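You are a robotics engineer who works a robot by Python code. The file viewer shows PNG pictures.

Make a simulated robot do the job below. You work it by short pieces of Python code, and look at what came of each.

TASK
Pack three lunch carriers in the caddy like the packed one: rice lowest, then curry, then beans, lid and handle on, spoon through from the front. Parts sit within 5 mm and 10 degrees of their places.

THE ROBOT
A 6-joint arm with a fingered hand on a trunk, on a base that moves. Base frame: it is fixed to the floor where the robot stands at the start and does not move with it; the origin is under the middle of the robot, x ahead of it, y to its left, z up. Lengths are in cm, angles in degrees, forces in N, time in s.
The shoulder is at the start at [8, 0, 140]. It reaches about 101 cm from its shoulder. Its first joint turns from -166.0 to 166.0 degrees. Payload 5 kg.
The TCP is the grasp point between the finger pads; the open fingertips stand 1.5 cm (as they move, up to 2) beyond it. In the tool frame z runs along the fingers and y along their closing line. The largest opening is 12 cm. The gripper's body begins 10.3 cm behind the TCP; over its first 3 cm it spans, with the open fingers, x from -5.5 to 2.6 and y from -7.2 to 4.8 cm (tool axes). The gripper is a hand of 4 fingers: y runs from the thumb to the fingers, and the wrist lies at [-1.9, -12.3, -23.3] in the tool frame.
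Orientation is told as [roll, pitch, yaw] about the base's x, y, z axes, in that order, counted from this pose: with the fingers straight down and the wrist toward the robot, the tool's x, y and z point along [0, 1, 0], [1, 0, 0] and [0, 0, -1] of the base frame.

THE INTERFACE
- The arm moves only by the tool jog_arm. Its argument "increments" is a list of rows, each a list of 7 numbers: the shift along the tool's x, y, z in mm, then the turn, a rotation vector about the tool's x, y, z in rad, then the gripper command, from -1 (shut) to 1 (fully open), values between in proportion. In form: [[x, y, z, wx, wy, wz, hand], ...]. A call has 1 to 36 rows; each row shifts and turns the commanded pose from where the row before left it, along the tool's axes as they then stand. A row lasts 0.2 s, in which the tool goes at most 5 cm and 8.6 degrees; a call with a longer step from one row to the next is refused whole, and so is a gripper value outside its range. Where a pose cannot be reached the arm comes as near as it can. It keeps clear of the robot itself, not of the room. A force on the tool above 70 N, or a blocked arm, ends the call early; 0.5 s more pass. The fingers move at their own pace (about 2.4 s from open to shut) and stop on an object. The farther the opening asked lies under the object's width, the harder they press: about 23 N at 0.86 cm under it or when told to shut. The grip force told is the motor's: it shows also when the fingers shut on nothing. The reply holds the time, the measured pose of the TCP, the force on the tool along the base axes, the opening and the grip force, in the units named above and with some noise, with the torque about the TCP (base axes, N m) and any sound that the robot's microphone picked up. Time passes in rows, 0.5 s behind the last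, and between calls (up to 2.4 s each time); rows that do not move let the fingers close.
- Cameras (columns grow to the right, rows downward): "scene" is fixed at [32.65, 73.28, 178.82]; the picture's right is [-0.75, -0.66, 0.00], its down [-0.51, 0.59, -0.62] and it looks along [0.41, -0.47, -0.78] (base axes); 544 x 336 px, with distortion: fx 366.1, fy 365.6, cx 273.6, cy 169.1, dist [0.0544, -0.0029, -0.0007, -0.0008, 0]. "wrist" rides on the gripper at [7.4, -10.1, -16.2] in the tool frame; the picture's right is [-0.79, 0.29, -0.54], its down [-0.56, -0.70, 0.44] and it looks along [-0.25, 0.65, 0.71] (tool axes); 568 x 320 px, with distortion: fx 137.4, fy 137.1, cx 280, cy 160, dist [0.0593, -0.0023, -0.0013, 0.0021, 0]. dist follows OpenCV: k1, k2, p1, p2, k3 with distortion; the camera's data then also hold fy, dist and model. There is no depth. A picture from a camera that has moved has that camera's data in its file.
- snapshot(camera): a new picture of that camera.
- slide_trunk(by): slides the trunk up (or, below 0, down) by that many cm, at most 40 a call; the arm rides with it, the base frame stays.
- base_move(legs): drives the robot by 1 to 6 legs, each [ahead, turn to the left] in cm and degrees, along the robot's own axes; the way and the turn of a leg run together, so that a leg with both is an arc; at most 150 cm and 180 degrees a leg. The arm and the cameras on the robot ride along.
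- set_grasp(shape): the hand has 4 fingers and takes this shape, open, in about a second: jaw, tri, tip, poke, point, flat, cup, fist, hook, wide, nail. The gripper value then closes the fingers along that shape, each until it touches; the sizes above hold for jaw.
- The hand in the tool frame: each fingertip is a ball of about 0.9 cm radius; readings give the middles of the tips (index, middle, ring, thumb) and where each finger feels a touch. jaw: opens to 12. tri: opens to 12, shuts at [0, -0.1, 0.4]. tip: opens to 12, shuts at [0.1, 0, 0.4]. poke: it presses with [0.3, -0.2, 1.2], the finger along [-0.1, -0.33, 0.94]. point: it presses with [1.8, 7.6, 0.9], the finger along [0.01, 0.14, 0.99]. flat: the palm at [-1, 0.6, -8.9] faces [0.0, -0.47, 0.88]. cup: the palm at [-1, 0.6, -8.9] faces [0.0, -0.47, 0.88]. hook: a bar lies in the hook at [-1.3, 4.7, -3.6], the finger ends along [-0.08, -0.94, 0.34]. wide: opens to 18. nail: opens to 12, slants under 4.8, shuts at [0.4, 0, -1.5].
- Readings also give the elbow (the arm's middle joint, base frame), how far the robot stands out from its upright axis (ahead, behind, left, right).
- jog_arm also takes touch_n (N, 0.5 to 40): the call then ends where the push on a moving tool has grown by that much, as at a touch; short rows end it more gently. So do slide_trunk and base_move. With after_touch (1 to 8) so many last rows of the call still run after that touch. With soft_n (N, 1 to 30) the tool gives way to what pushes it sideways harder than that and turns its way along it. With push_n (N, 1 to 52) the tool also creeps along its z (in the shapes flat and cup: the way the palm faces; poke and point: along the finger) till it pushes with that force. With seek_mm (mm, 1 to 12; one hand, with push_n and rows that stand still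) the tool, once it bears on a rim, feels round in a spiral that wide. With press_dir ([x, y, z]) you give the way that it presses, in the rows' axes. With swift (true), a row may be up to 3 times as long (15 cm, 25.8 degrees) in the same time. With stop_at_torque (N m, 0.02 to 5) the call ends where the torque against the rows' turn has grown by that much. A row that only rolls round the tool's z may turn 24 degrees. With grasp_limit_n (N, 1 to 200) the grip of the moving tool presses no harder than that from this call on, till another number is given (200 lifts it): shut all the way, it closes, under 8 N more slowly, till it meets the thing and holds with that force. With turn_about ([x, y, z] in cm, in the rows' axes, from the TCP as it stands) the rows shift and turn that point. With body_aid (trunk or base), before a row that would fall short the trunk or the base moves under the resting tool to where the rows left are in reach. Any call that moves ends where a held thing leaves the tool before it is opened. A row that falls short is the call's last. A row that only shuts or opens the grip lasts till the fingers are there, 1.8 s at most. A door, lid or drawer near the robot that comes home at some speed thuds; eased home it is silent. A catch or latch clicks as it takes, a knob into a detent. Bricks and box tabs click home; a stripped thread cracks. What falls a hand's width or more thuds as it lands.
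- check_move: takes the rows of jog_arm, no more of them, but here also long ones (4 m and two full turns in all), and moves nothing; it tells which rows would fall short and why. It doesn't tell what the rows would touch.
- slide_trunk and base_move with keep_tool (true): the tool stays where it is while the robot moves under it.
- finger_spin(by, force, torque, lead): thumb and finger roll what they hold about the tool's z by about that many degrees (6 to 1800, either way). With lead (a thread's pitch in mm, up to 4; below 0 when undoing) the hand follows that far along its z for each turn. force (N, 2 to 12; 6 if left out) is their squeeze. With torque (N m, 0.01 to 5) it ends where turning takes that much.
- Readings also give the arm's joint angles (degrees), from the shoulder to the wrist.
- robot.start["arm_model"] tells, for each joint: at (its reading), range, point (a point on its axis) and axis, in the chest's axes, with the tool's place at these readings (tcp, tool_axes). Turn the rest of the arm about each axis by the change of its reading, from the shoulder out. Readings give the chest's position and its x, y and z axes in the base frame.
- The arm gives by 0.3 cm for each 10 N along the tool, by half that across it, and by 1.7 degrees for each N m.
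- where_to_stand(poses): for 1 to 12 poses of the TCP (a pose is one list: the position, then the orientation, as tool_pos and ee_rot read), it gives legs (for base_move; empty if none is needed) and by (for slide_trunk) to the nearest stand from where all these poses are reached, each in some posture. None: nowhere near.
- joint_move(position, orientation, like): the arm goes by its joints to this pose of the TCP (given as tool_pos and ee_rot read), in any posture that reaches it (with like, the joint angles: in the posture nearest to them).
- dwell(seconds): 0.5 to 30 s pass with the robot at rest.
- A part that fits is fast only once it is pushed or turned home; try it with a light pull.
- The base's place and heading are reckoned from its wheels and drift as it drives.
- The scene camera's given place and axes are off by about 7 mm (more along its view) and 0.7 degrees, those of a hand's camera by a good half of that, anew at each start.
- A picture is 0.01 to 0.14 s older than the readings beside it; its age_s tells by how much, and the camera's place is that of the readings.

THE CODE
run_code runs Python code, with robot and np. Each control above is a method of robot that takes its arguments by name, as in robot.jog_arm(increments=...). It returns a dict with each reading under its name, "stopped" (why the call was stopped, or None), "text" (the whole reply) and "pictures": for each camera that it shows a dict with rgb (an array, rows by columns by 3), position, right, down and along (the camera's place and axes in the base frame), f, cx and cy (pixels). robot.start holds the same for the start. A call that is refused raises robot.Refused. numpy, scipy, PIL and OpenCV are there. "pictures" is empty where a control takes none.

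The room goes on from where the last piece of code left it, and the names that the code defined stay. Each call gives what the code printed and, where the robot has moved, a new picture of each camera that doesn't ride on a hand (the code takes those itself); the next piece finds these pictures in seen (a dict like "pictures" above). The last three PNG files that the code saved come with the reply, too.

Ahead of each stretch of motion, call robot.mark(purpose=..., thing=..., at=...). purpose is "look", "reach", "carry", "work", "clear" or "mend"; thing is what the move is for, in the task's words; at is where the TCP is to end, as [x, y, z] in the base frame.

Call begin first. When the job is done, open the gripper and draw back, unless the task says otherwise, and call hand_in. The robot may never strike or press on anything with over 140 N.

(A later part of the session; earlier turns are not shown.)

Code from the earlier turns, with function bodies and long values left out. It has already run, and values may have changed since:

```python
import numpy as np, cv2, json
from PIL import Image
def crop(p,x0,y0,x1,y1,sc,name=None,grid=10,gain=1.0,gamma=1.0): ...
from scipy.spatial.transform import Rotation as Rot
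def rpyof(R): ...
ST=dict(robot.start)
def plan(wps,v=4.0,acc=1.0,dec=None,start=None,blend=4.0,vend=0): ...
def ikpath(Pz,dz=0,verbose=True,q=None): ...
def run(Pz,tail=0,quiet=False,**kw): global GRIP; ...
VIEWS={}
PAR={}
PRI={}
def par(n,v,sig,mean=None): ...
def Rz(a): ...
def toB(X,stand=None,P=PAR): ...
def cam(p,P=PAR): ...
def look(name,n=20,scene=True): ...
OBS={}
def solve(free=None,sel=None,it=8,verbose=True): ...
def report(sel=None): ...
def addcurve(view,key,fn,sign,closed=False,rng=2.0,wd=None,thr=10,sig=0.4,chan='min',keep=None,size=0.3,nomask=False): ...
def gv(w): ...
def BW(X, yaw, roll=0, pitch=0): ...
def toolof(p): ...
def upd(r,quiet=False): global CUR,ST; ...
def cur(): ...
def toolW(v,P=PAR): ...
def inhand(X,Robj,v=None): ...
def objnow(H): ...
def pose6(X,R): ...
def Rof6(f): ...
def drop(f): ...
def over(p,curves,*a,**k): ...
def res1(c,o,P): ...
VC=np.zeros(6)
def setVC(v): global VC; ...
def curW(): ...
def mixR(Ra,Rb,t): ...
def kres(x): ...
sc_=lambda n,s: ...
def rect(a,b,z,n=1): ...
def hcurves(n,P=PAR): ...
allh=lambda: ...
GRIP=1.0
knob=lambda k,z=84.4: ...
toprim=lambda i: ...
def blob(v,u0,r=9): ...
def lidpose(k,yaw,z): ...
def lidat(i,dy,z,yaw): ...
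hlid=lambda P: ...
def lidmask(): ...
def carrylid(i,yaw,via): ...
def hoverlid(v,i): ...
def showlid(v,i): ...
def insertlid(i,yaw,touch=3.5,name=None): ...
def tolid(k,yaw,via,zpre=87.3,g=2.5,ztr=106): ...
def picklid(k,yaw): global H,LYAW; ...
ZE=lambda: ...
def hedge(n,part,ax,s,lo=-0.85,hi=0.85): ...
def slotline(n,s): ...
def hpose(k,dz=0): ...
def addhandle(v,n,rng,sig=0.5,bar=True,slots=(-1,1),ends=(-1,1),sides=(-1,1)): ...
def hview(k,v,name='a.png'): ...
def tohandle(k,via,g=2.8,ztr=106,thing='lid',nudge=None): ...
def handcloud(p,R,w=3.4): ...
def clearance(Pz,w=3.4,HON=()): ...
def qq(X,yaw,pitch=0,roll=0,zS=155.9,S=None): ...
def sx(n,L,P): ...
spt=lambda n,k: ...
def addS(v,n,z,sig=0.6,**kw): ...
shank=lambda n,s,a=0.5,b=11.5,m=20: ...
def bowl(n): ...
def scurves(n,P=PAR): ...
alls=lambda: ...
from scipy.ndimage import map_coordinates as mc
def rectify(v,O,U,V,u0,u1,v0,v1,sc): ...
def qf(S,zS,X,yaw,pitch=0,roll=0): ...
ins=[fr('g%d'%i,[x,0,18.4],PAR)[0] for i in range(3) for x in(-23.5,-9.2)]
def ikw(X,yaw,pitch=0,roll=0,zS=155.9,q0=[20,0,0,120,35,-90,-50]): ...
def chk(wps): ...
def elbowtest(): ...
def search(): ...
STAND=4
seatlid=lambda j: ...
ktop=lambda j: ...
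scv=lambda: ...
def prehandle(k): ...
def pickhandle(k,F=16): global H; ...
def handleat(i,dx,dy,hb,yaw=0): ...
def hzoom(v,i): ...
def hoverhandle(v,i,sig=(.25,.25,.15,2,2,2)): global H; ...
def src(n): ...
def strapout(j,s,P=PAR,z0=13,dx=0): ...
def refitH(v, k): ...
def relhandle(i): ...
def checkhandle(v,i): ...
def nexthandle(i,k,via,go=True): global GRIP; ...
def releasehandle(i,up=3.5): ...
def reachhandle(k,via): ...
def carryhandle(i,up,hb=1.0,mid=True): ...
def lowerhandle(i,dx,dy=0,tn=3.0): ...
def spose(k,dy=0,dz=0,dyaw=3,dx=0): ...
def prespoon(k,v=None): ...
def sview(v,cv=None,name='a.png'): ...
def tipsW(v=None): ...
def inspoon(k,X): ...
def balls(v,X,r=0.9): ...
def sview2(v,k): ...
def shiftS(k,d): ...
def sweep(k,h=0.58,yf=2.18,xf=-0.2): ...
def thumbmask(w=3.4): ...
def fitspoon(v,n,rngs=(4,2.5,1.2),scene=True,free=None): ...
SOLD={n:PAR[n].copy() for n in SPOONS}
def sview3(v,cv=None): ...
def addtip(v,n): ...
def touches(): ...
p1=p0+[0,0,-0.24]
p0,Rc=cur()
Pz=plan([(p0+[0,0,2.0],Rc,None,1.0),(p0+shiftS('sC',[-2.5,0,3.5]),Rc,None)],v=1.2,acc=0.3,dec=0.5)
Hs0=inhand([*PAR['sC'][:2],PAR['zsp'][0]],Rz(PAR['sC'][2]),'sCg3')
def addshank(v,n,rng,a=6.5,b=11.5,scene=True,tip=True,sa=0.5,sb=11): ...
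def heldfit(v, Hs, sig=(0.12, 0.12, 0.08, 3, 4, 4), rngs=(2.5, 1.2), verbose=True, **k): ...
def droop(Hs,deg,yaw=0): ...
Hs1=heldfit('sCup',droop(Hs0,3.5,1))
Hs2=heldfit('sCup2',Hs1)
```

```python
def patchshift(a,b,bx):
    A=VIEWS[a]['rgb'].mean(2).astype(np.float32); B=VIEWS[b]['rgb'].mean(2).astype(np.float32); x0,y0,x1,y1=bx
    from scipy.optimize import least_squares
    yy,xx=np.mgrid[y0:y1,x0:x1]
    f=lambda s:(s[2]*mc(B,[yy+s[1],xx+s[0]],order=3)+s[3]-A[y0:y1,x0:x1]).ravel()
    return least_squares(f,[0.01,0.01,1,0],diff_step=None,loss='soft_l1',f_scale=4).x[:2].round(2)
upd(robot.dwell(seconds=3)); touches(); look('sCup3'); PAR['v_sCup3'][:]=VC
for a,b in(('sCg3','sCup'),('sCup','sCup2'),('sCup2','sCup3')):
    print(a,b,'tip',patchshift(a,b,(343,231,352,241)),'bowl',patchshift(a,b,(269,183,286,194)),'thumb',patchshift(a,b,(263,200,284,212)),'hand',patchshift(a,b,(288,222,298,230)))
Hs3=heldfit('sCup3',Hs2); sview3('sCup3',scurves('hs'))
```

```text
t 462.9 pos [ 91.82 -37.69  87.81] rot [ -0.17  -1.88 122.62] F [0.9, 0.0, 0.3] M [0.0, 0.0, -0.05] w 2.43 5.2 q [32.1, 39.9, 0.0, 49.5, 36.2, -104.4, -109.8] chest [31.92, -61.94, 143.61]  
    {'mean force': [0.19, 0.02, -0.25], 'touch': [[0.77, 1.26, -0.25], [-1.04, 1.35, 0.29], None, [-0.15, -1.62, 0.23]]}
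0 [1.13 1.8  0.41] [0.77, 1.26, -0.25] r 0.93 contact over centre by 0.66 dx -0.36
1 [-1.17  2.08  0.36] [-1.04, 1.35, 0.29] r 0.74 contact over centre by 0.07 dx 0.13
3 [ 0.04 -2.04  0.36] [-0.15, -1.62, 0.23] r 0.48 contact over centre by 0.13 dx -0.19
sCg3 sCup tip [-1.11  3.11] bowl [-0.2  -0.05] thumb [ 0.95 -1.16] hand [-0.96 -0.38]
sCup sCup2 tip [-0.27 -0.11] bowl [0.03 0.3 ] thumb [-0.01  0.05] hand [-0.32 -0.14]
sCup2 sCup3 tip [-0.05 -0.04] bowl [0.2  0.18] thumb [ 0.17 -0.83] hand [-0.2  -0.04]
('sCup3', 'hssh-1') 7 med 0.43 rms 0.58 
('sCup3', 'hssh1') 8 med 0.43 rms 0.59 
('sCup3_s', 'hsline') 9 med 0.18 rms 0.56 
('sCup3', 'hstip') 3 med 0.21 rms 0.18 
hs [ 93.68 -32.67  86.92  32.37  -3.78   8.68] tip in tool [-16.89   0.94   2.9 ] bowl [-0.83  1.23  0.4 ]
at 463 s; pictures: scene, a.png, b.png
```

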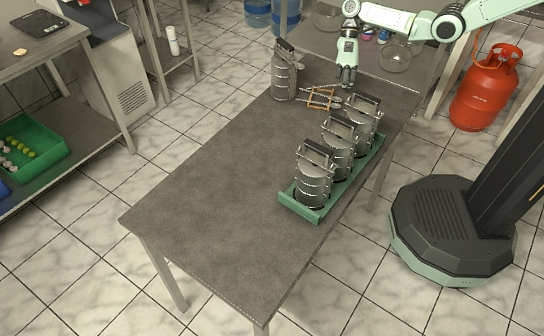

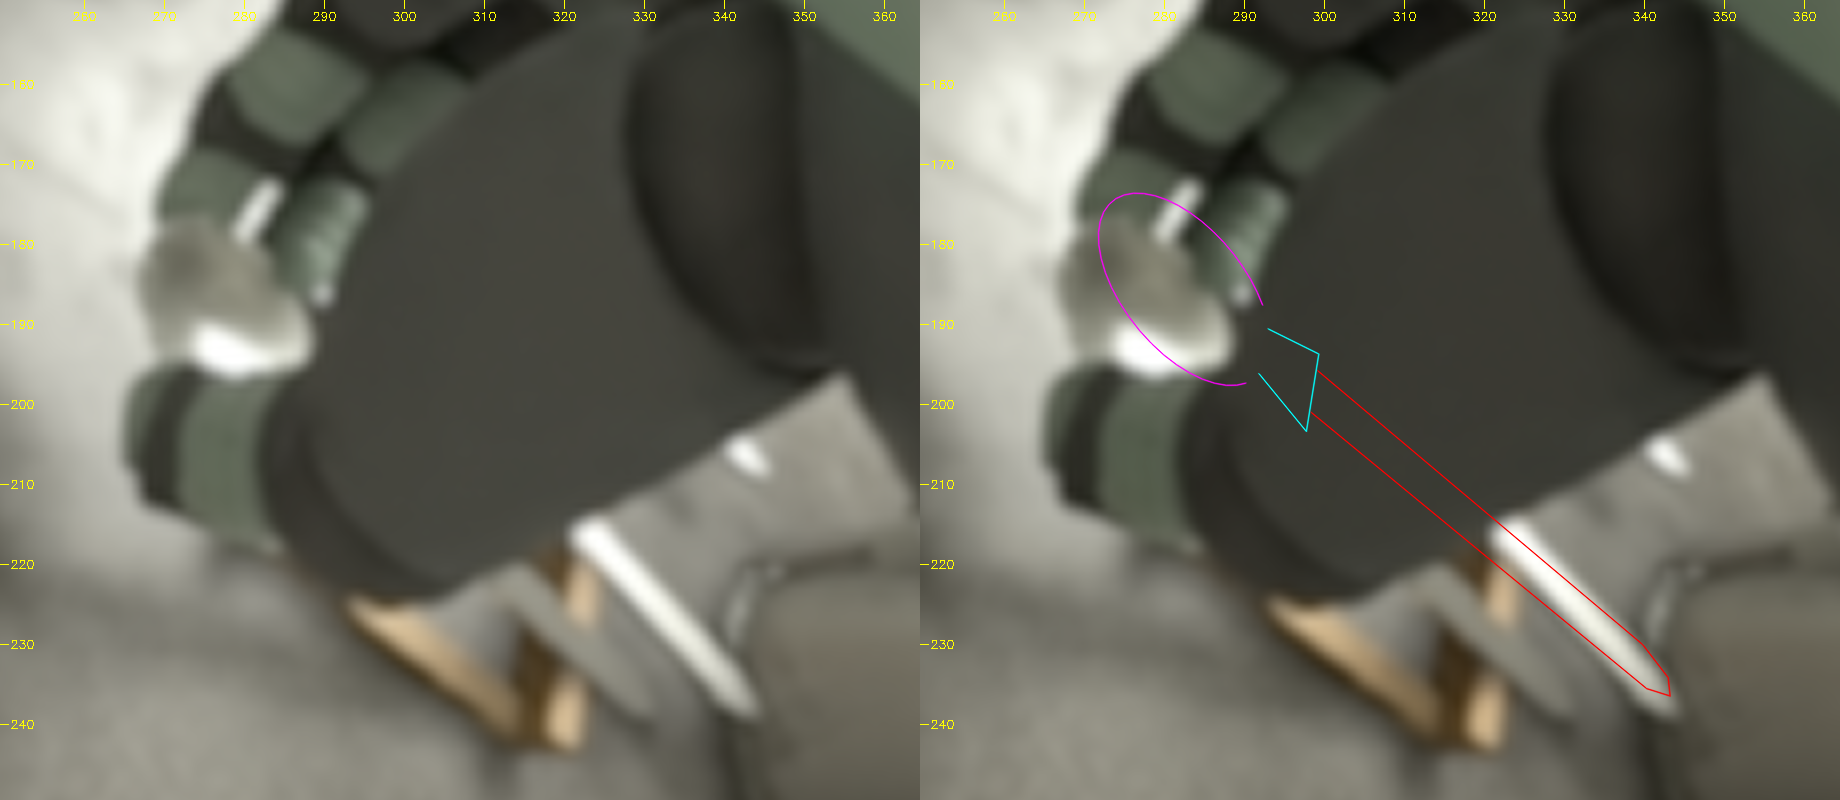

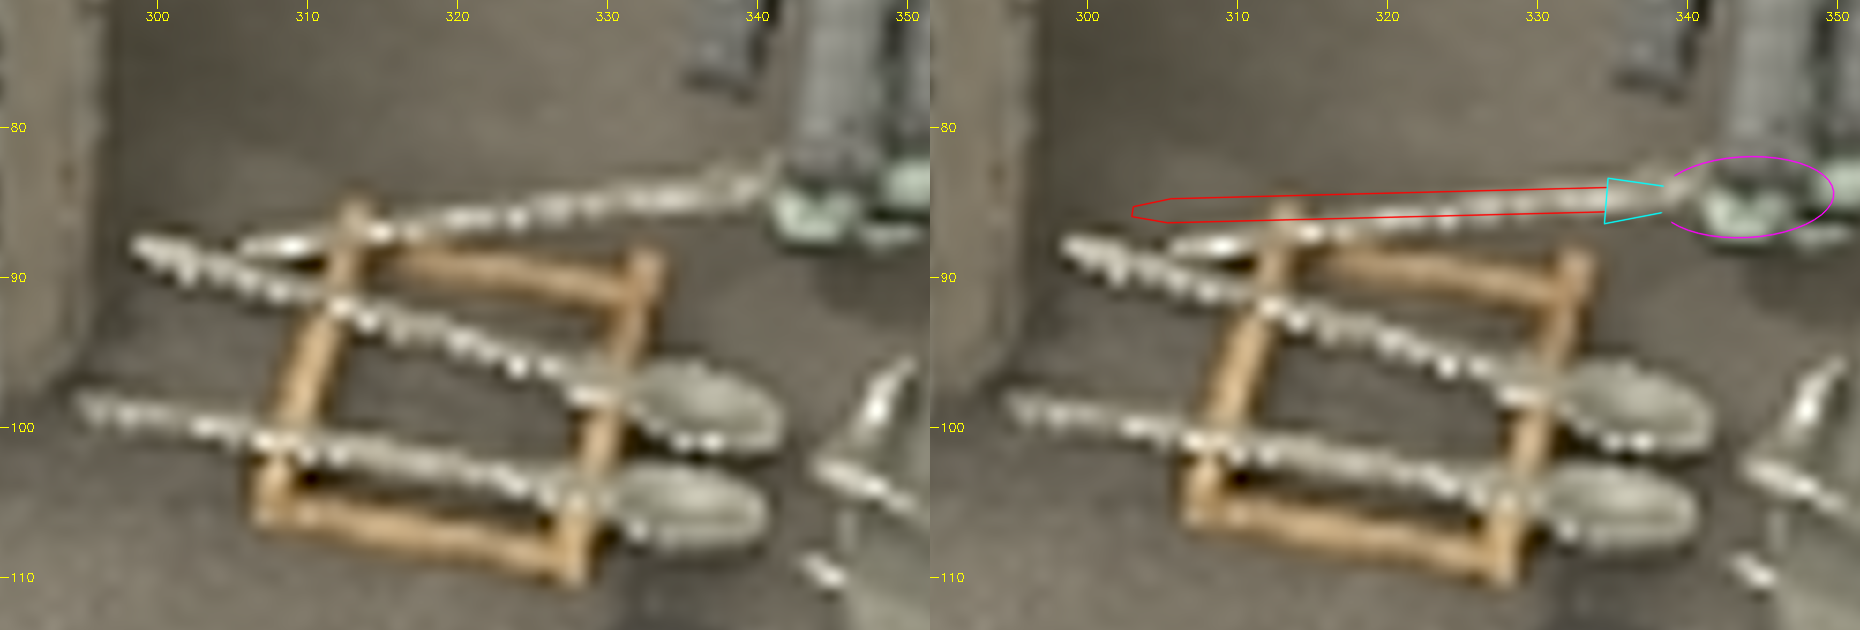

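```python
p0,Rc=cur(); pg=np.array(toolof(VIEWS['sCg3'])[0]); p2=pg+shiftS('sC',[-1.15,0.1,0.1]); print(p2-p0)
robot.mark(purpose='mend',thing='spoon',at=p2.round(1).tolist())
Pz=plan([(p2,Rc,None)],v=1.0,acc=0.4,dec=0.3); Pz+=[(p2,Rc,gv(w)) for w in(2.9,3.3,3.7)]; ikpath(Pz)
r=run(Pz,touch_n=4); touches()
look('sCback'); PAR['v_sCback'][:]=VC
f=PAR['sC']; par('sC',[*(f[:2]+(Rz(f[2])@[-1.15,0.1,0])[:2]),f[2]],[.5,.5,4]); drop(lambda k:k[1][:2]=='sC'); sview3('sCback')
```

```text
[ 1.    0.9  -3.36]
rows 10 ikerr 0.00 qmin [  31.   40.    0.   34.   35. -104. -116.] qmax [  32.   45.    0.   49.   36.  -96. -110.] dq 4.0 elbow zmin [ 67. -53. 115.]
t 464.5 pos [ 92.31 -37.17  86.23] rot [ -0.24  -1.88 122.58] F [-0.1, 0.3, -0.1] M [0.02, -0.01, 0.0] w 1.73 5.2 q [31.7, 42.1, 0.0, 42.7, 35.7, -100.3, -112.3] chest [31.87, -62.0, 143.64] STOP stopped in row 5: the held thing left the tool; the commanded pose is now the measured one
    {'stopped in row 5': 'the held thing left the tool; the commanded pose is now the measured one'}
0 [1.09 1.49 0.53] no touch
1 [-1.01  1.75  0.42] no touch
3 [-0.08 -1.59  0.27] no touch
at 465 s; pictures: scene, a.png, b.png
```

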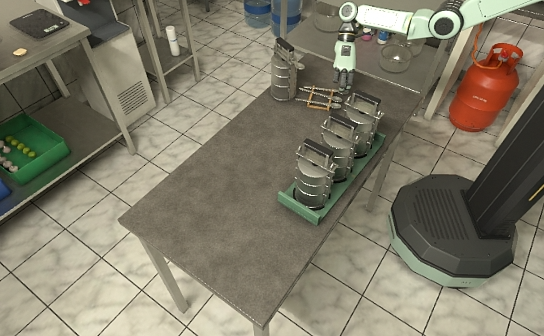

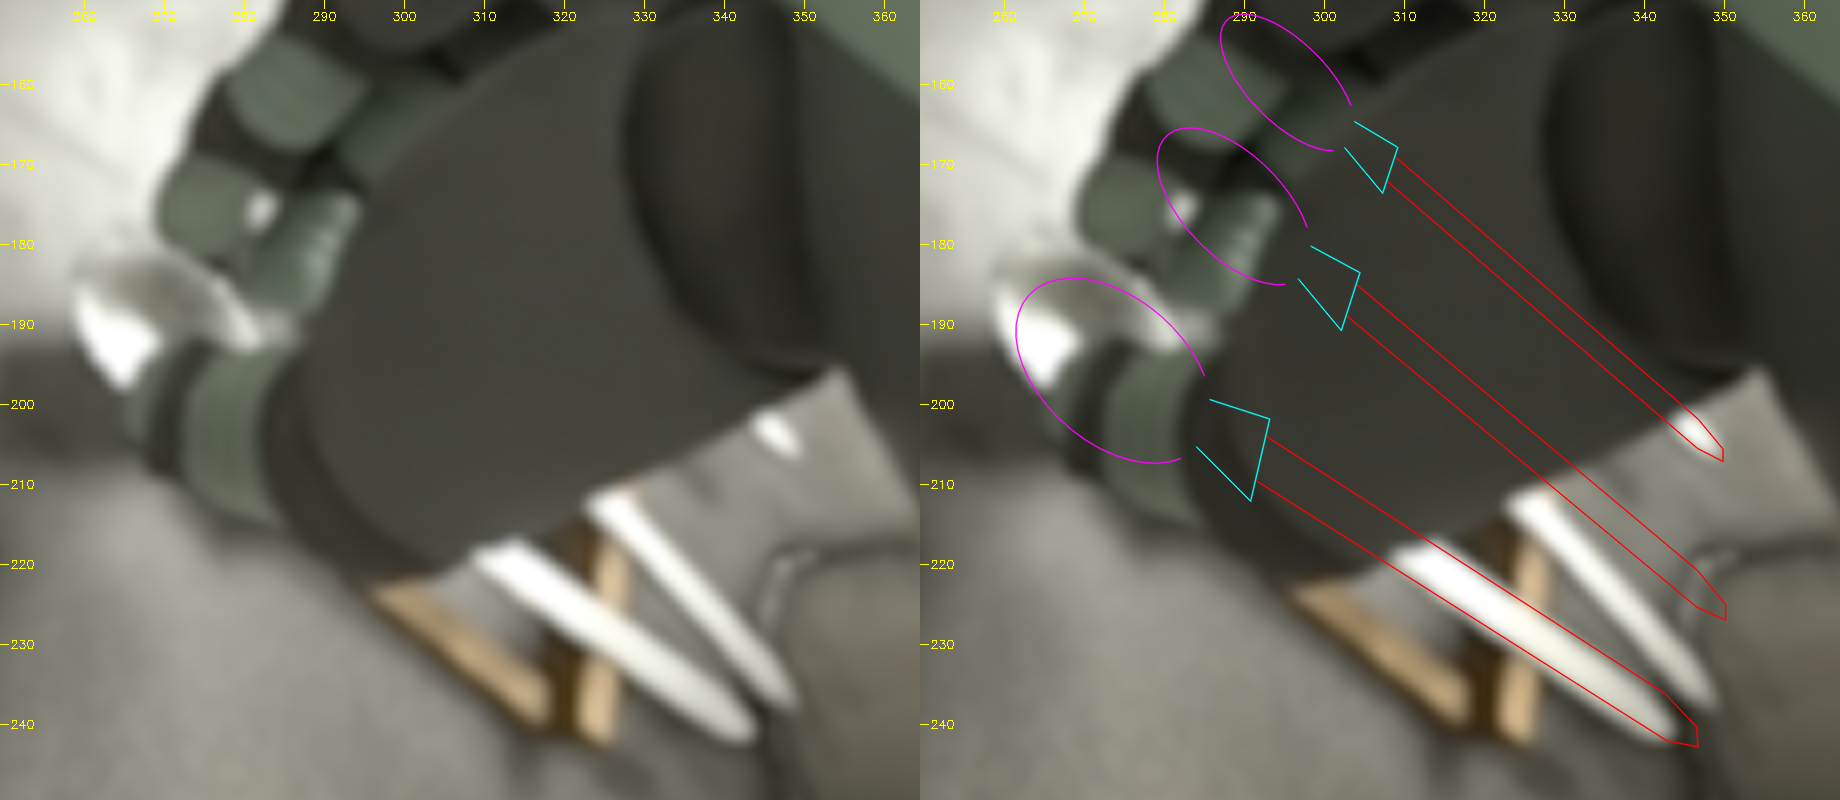

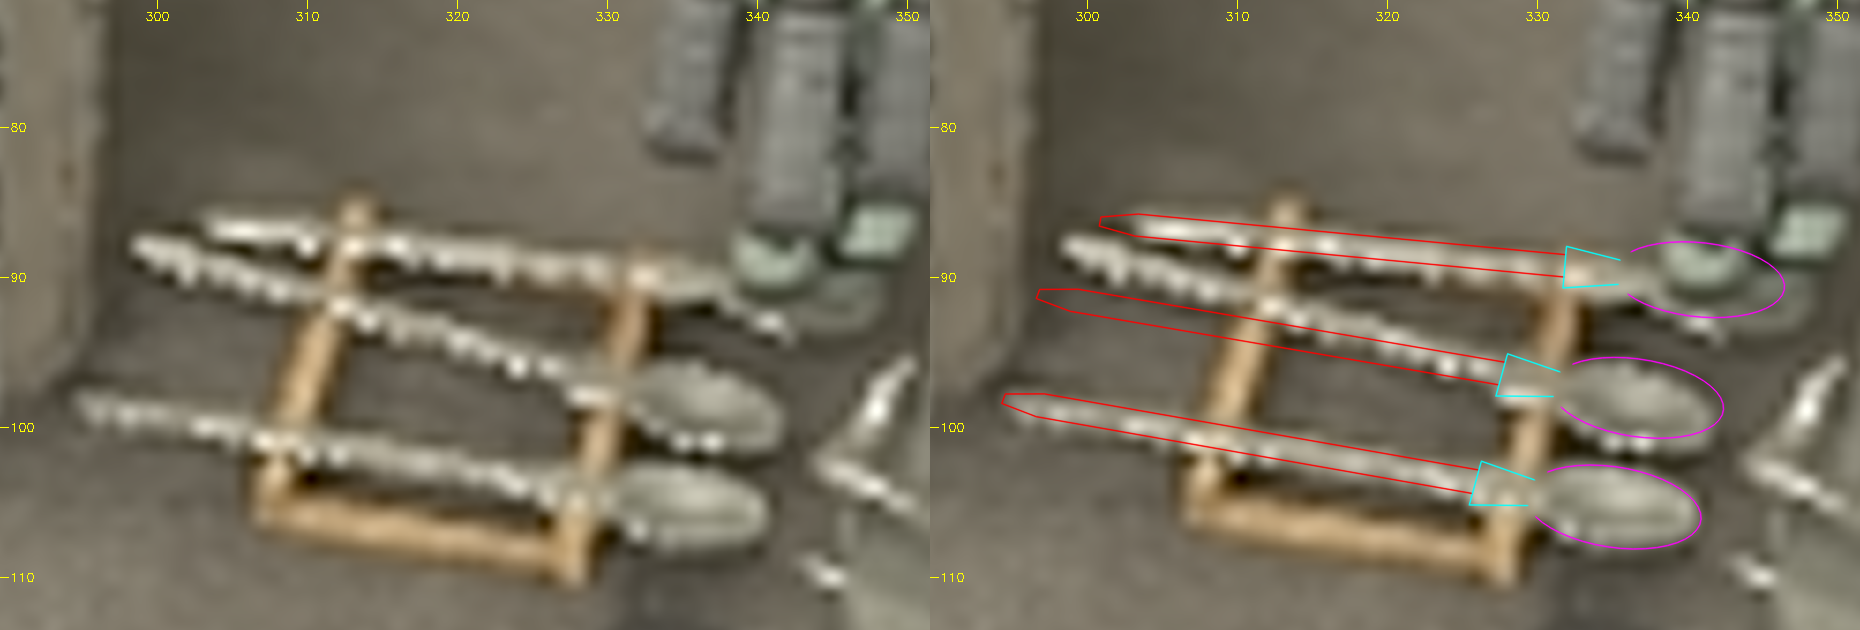

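```python
f=PAR['sC']; par('sC',[*(f[:2]+(Rz(f[2])@[-0.6,0,0])[:2]),f[2]],[.5,.5,4])
def fitrack(v,n,rngs=(2,1.2),a=4.5,scene=True,bowlkeep=None,mask=None):
    VIEWS[v]['mask']=thumbmask() if mask is None else mask
    for rng in rngs:
        addshank(v,n,rng,a=a,scene=False)
        solve([n],sel=lambda k:k[0]==v,verbose=rng==rngs[-1])
    report(lambda k:k[0]==v and k[1][:2]==n)
fitrack('sCback','sC')
drop(lambda k:k[1][:2]=='sB'); f=SOLD['sB']; par('sB',[*(f[:2]+(Rz(f[2])@[0,-0.05,0])[:2]),f[2]-9.5],[.3,.15,3]); fitrack('sCback','sB',rngs=(2.5,1.5,1.2),a=7)
def npose(k,dx=-1.6,dy=0,z=87.5,dyaw=0,pitch=0,off=(0.4,0,0)):
    f=PAR[k]; p,R=BW([0,0,0],90+f[2]+dyaw,roll=0,pitch=pitch); Rw=Rz(PAR['T%d'%STAND][2])@R
    X=np.r_[f[:2],z]+Rz(f[2])@[dx,dy,0]
    return toB(X-Rw@np.array(off,float))-VC[:3],R
p0,Rc=cur(); p2,R2=npose('sC',z=88.0); print(p2-p0,rpyof(R2))
sview3('sCback')
```

```text
sC [ 94.05 -33.3   30.91] +- [0.09 0.12 0.8 ]
('sCback', 'sCsh-1') 8 med 0.10 rms 0.20 
('sCback', 'sCsh1') 7 med 0.03 rms 0.05 
('sCback', 'sCtip') 4 med 0.03 rms 0.06 
sB [ 93.39 -28.34  15.38] +- [0.07 0.11 0.7 ]
('sCback', 'sBsh-1') 11 med 0.05 rms 0.09 
('sCback', 'sBsh1') 9 med 0.05 rms 0.07 
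('sCback', 'sBtip') 4 med 0.17 rms 0.20 
[1.9  1.61 1.75] [  0.     0.   120.53]
at 465 s; pictures: a.png, b.png
```

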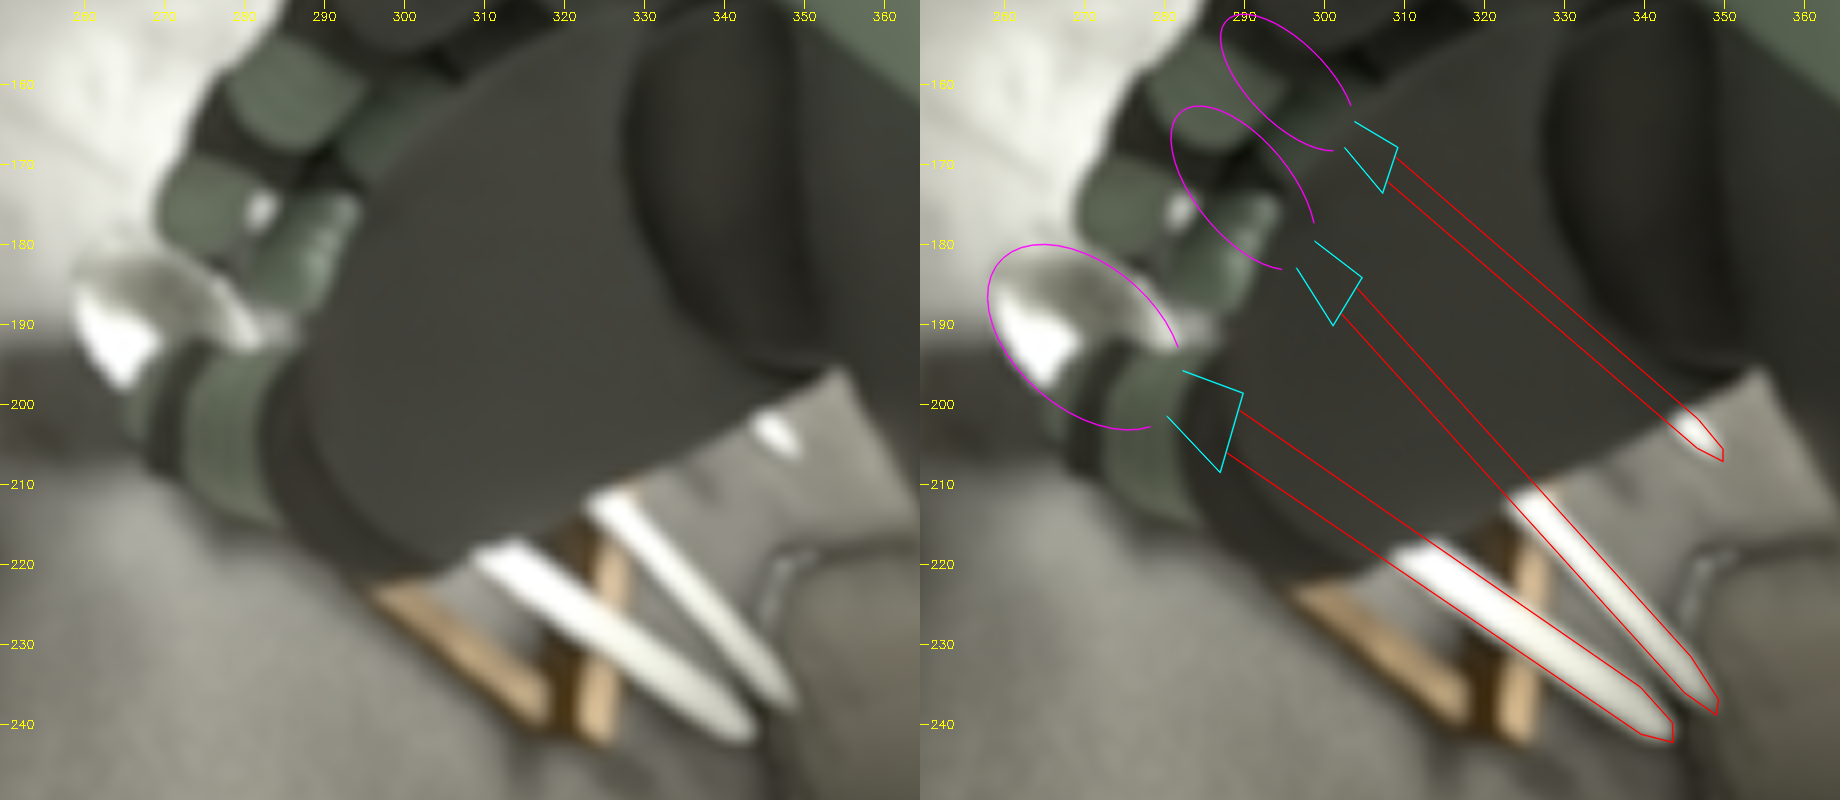

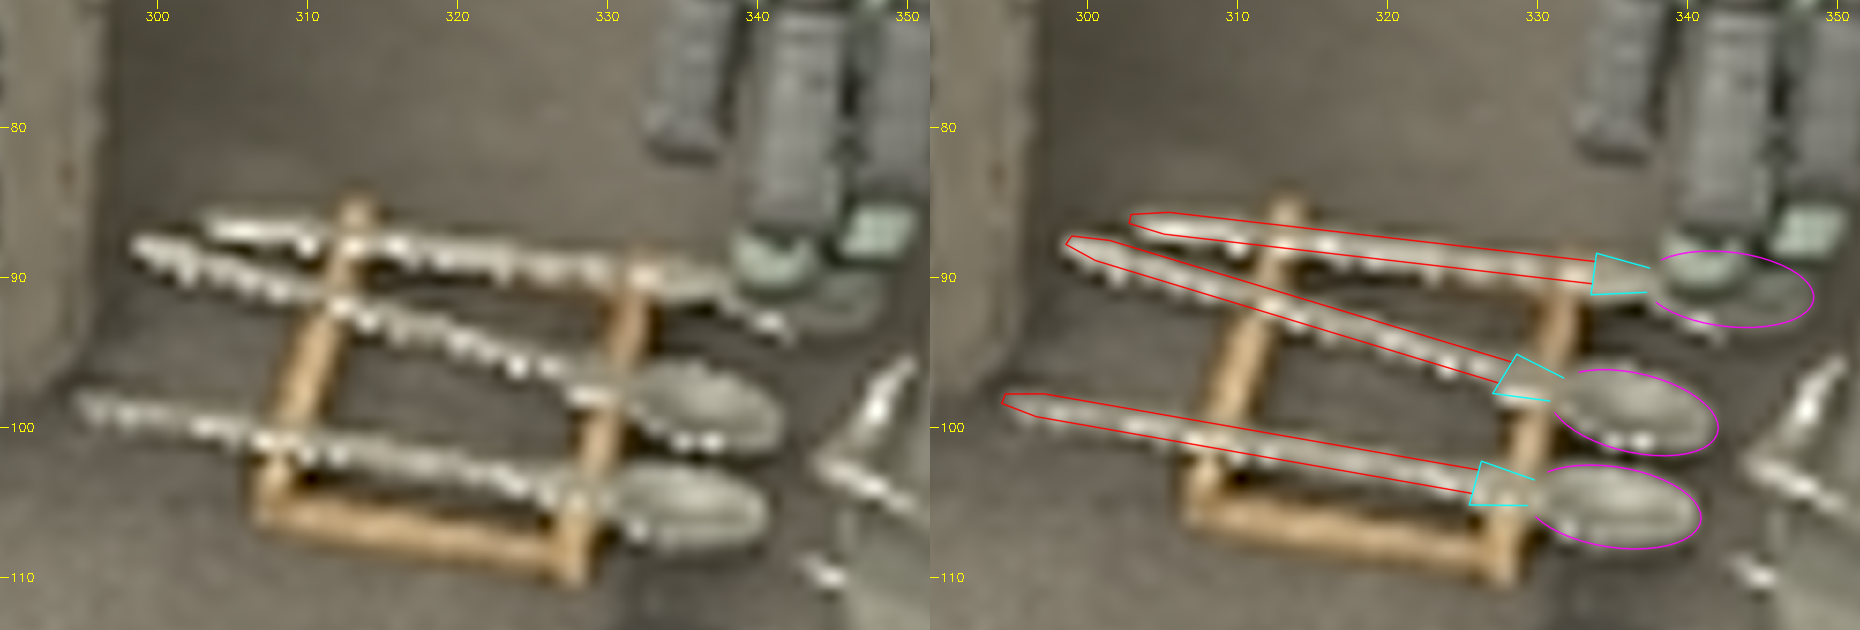

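```python
robot.mark(purpose='reach',thing='spoon',at=npose('sC',z=82.6)[0].round(1).tolist())
p0,Rc=cur(); p2,R2=npose('sC',z=87.6)
run(plan([(p2,R2,gv(3.0))],v=1.5,acc=0.7))
r=upd(robot.set_grasp(shape='nail')); GRIP=1.0; print(r['text'])
p0,Rc=cur(); r=run([(p0,Rc,GRIP),(p0,Rc,gv(2.4))],grasp_limit_n=5); print(r['fingertips'])
look('sCn'); PAR['v_sCn'][:]=VC
def tipsW(v=None,idx=(0,3)):
    t,R=curW() if v is None else toolW(v); F=np.array((ST if v is None else VIEWS[v]['st'])['fingertips'])[list(idx)]
    return t+F@R.T
def nview(v,cv=None,bw=(250,140,320,225),bs=(326,66,358,100)):
    X=tipsW(v); cv=alls() if cv is None else cv
    s=900/(bw[2]-bw[0]); Image.fromarray(np.hstack([crop(cam(v),*bw,int(s),gamma=.7),over(cam(v),cv+balls(v,X),bw,int(s))])).save('a.png')
    s=900/(bs[2]-bs[0]); Image.fromarray(np.hstack([crop(cam(v+'_s'),*bs,int(s),gamma=.8),over(cam(v+'_s'),cv+balls(v+'_s',X),bs,int(s))])).save('b.png')
nview('sCn')
```

```text
t 465.8 pos [ 94.26 -35.72  87.5 ] rot [  0.22   0.03 120.69] F [-1.2, 0.2, 0.6] M [0.0, -0.01, -0.04] w 2.99 0.1 q [30.2, 45.6, 0.0, 39.0, 34.6, -97.9, -109.7] chest [31.91, -61.98, 143.64]  
t 466.7 pos [ 94.27 -35.74  87.5 ] rot [  0.15   0.01 120.68] F [-0.2, -1.2, 0.5] M [0.0, 0.05, 0.01] w 11.29 0.1 q [30.3, 45.5, 0.0, 39.1, 34.7, -97.9, -109.7] chest [31.91, -61.99, 143.64]  
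time: 466.7
tool_pos: [94.07, -35.75, 87.8]
ee_rot: [0.0, -0.1, 120.7]
ft_force: [-0.2, -1.2, 0.5]
moment: [0.0, 0.05, 0.01]
gripper_width: 11.29
gripper_force: 0.1
shape: nail
fingertips: [[0.13, 6.82, 0.43], [-1.21, -0.59, -5.24], [-3.36, -0.8, -6.56], [0.04, -7.01, 0.26]]
joint angles: [30.3, 45.5, 0.0, 39.1, 34.7, -97.9, -109.7]
elbow: [69.1, -51.29, 117.74]
trunk travel left (down, up): [-71.6, 12.4]
robot x, y, heading: [31.83, -62.14, 40.3]
stands out: [70.6, 29.6, 33.8, 39.5]
chest position: [31.91, -61.99, 143.64]
chest axes: [[0.7616, 0.648, 0.0], [-0.648, 0.7616, 0.0001], [0.0001, -0.0001, 1.0]]
t 469.3 pos [ 94.26 -35.74  87.5 ] rot [  0.15   0.   120.69] F [0.5, 0.1, -0.5] M [0.02, -0.02, -0.03] w 2.43 0.1 q [30.2, 45.5, 0.0, 39.1, 34.7, -97.9, -109.7] chest [31.91, -61.99, 143.64]  
    {'mean force': [0.01, 0.16, -0.11]}
[[0.4, 1.99, -1.57], [-1.08, -0.41, -5.63], [-3.4, -0.82, -6.45], [0.34, -2.3, -1.69]]
at 469 s; pictures: scene, a.png, b.png
```

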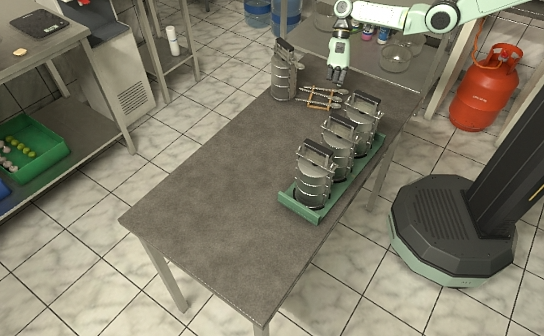

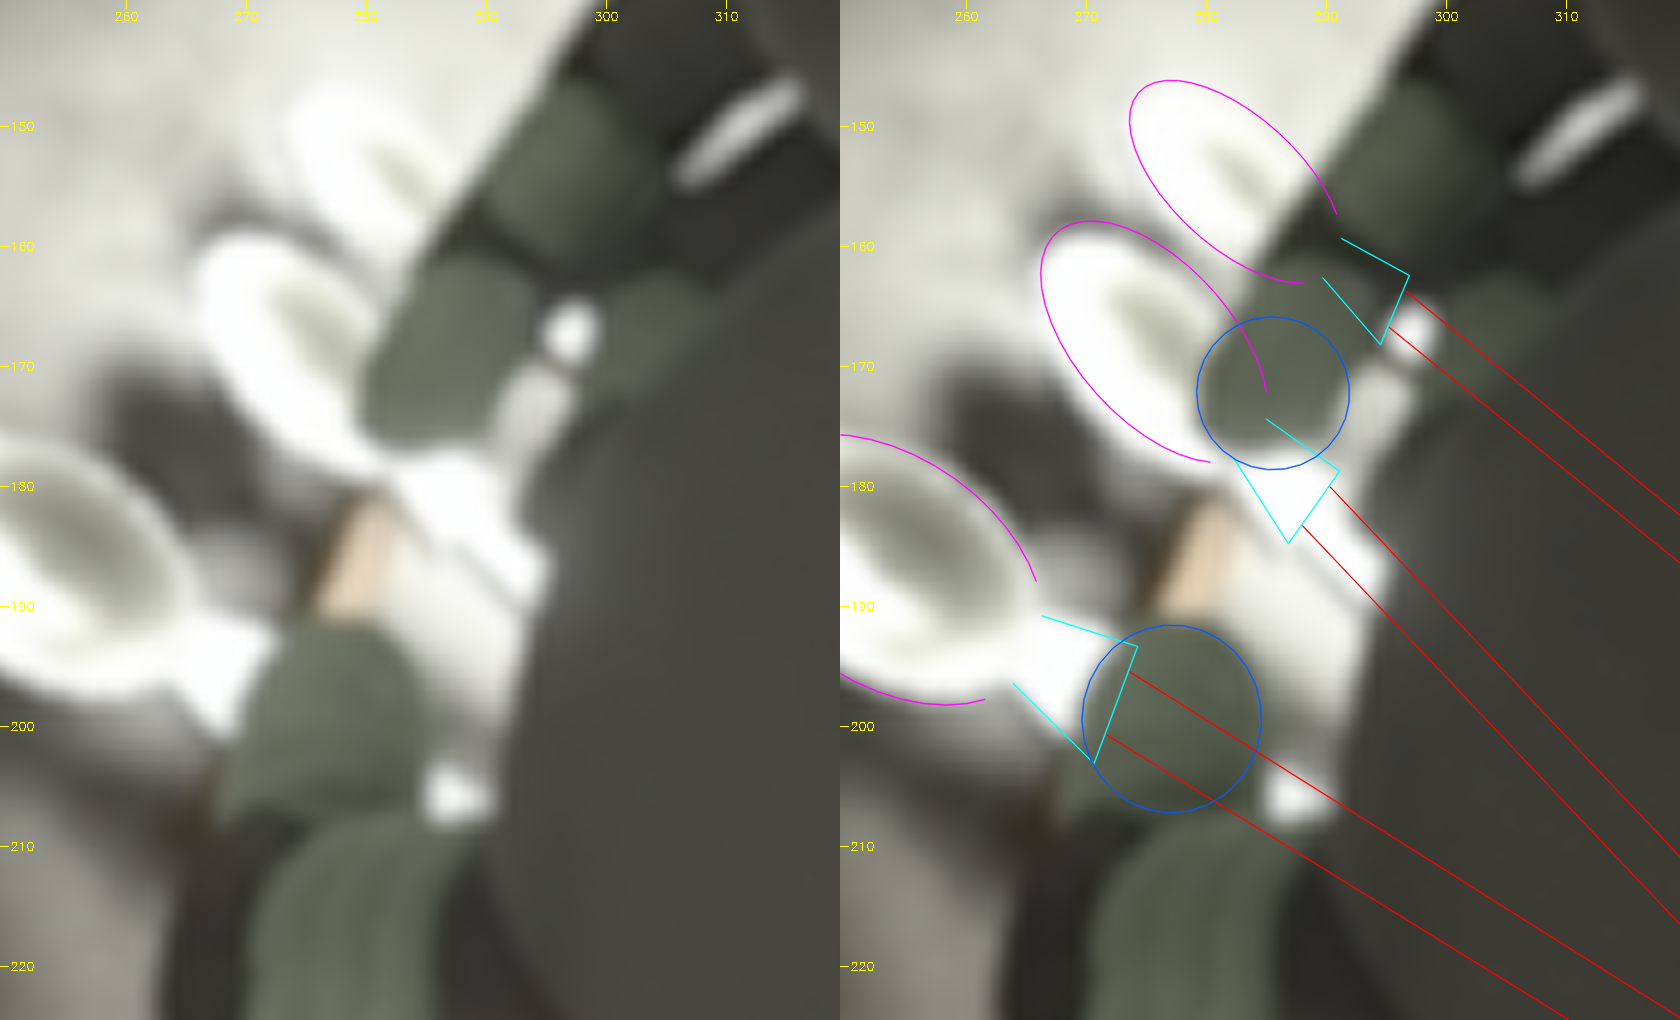

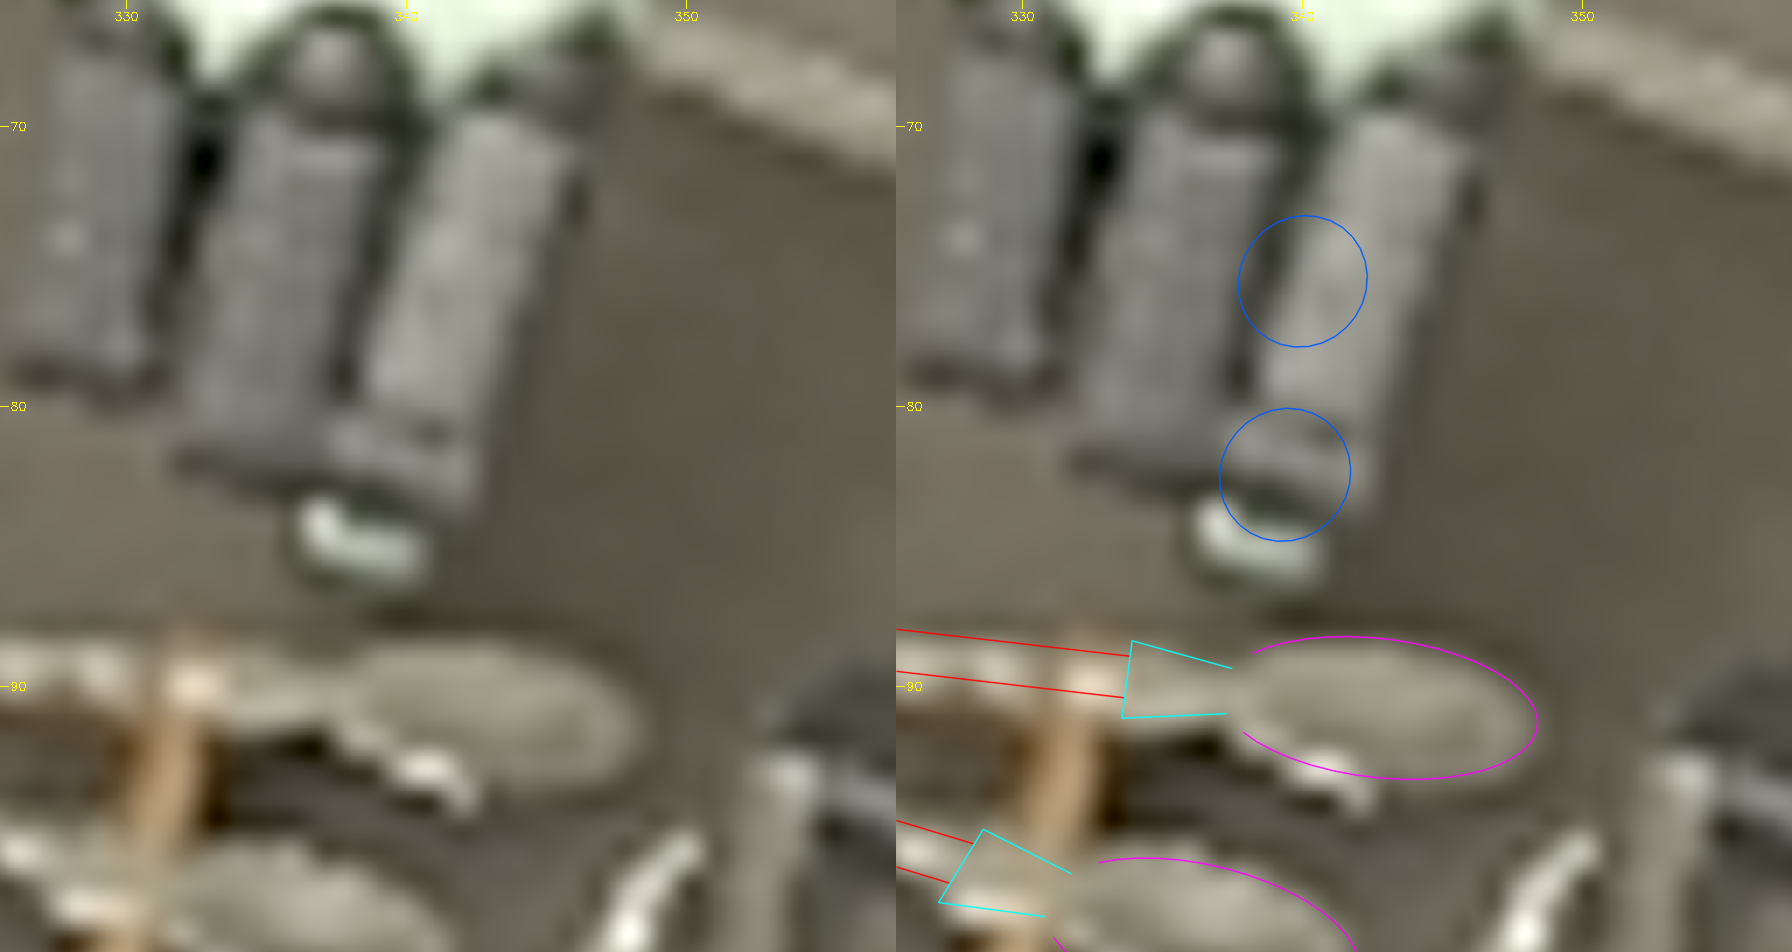

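```python
NOFF=np.array([0.37,-0.15,-1.63])
def npose(k,zb,dx=-1.15,dy=0,dyaw=0,pitch=0,roll=0):
    f=PAR[k]; p,R=BW([0,0,0],90+f[2]+dyaw,roll=roll,pitch=pitch); Rw=Rz(PAR['T%d'%STAND][2])@R
    X=np.r_[f[:2],zb]+Rz(f[2])@[dx,dy,0]
    return toB(X-Rw@NOFF)-VC[:3],R
def nailmask():
    m=np.zeros((320,568),np.uint8)
    cv2.fillPoly(m,[np.array([(258,232),(265,205),(271,190),(281,189),(287,199),(290,200),(292,182),(279,179),(278,170),(298,138),(312,118),(335,110),(390,125),(440,130),(520,155),(568,145),(568,320),(450,320),(420,280),(353,202),(318,240),(300,250),(275,250)],np.int32)],1); return m
def refitrack(v,ns,rngs=(2,1.2),free=None):
    VIEWS[v]['mask']=nailmask()
    for rng in rngs:
        for n in ns:
            addcurve(v,n+'bowl',bowl(n),0,rng=rng,chan='min',thr=20,sig=0.5); addshank(v,n,rng,a=4,scene=False)
        solve(free or ns,sel=lambda k:k[0]==v,verbose=rng==rngs[-1])
    report(lambda k:k[0]==v)
refitrack('sCn',['sB','sC'])
Image.fromarray(over(cam('sCn'),alls(),(235,135,375,265),7)).save('b.png')
p0,Rc=cur(); p2,R2=npose('sB',86.0); robot.mark(purpose='reach',thing='spoon',at=npose('sB',84.65)[0].round(1).tolist())
Pz=plan([(np.r_[p2[:2]+0.25*(p0[:2]-p2[:2]),p0[2]-0.8],mixR(Rc,R2,0.8),None,2),(p2,R2,None)],v=2.5,acc=0.7,dec=0.5); ikpath(Pz); run(Pz,tail=1)
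look('sBn'); PAR['v_sBn'][:]=VC; refitrack('sBn',['sB'],free=['v_sBn']); setVC('sBn')
print(inspoon('sB',tipsW())-[3.61,0,0])
bw=(255,145,365,250); Image.fromarray(np.hstack([crop(cam('sBn'),*bw,8,gamma=.7),over(cam('sBn'),alls()+balls('sBn',tipsW('sBn')),bw,8)])).save('a.png')
```

```text
sB [ 93.54 -28.45  17.6 ] +- [0.04 0.1  1.55]
sC [ 93.94 -33.09  33.75] +- [0.05 0.08 1.44]
('sCn', 'sBbowl') 28 med 0.15 rms 0.22 
('sCn', 'sCbowl') 36 med 0.17 rms 0.20 
rows 8 ikerr 0.00 qmin [  26.   42.    0.   39.   35.  -98. -110.] qmax [ 30.  46.   0.  43.  37. -86. -97.] dq 4.0 elbow zmin [ 67. -50. 116.]
t 471.5 pos [ 93.78 -29.95  84.49] rot [  0.19  -0.16 106.93] F [-0.8, -0.4, 0.6] M [0.03, -0.01, -0.02] w 2.45 0.0 q [26.2, 42.4, 0.0, 39.5, 37.2, -85.4, -96.9] chest [31.89, -61.99, 143.64]  
v_sBn [ 0.1  -0.13 -0.1  -0.01 -0.03  0.04] +- [0.02 0.03 0.04 0.1  0.1  0.1 ]
('sBn', 'sBbowl') 36 med 0.24 rms 0.28 
[[-1.16  2.29  2.05]
 [-1.06 -1.98  2.28]]
at 472 s; pictures: scene, b.png, a.png
```

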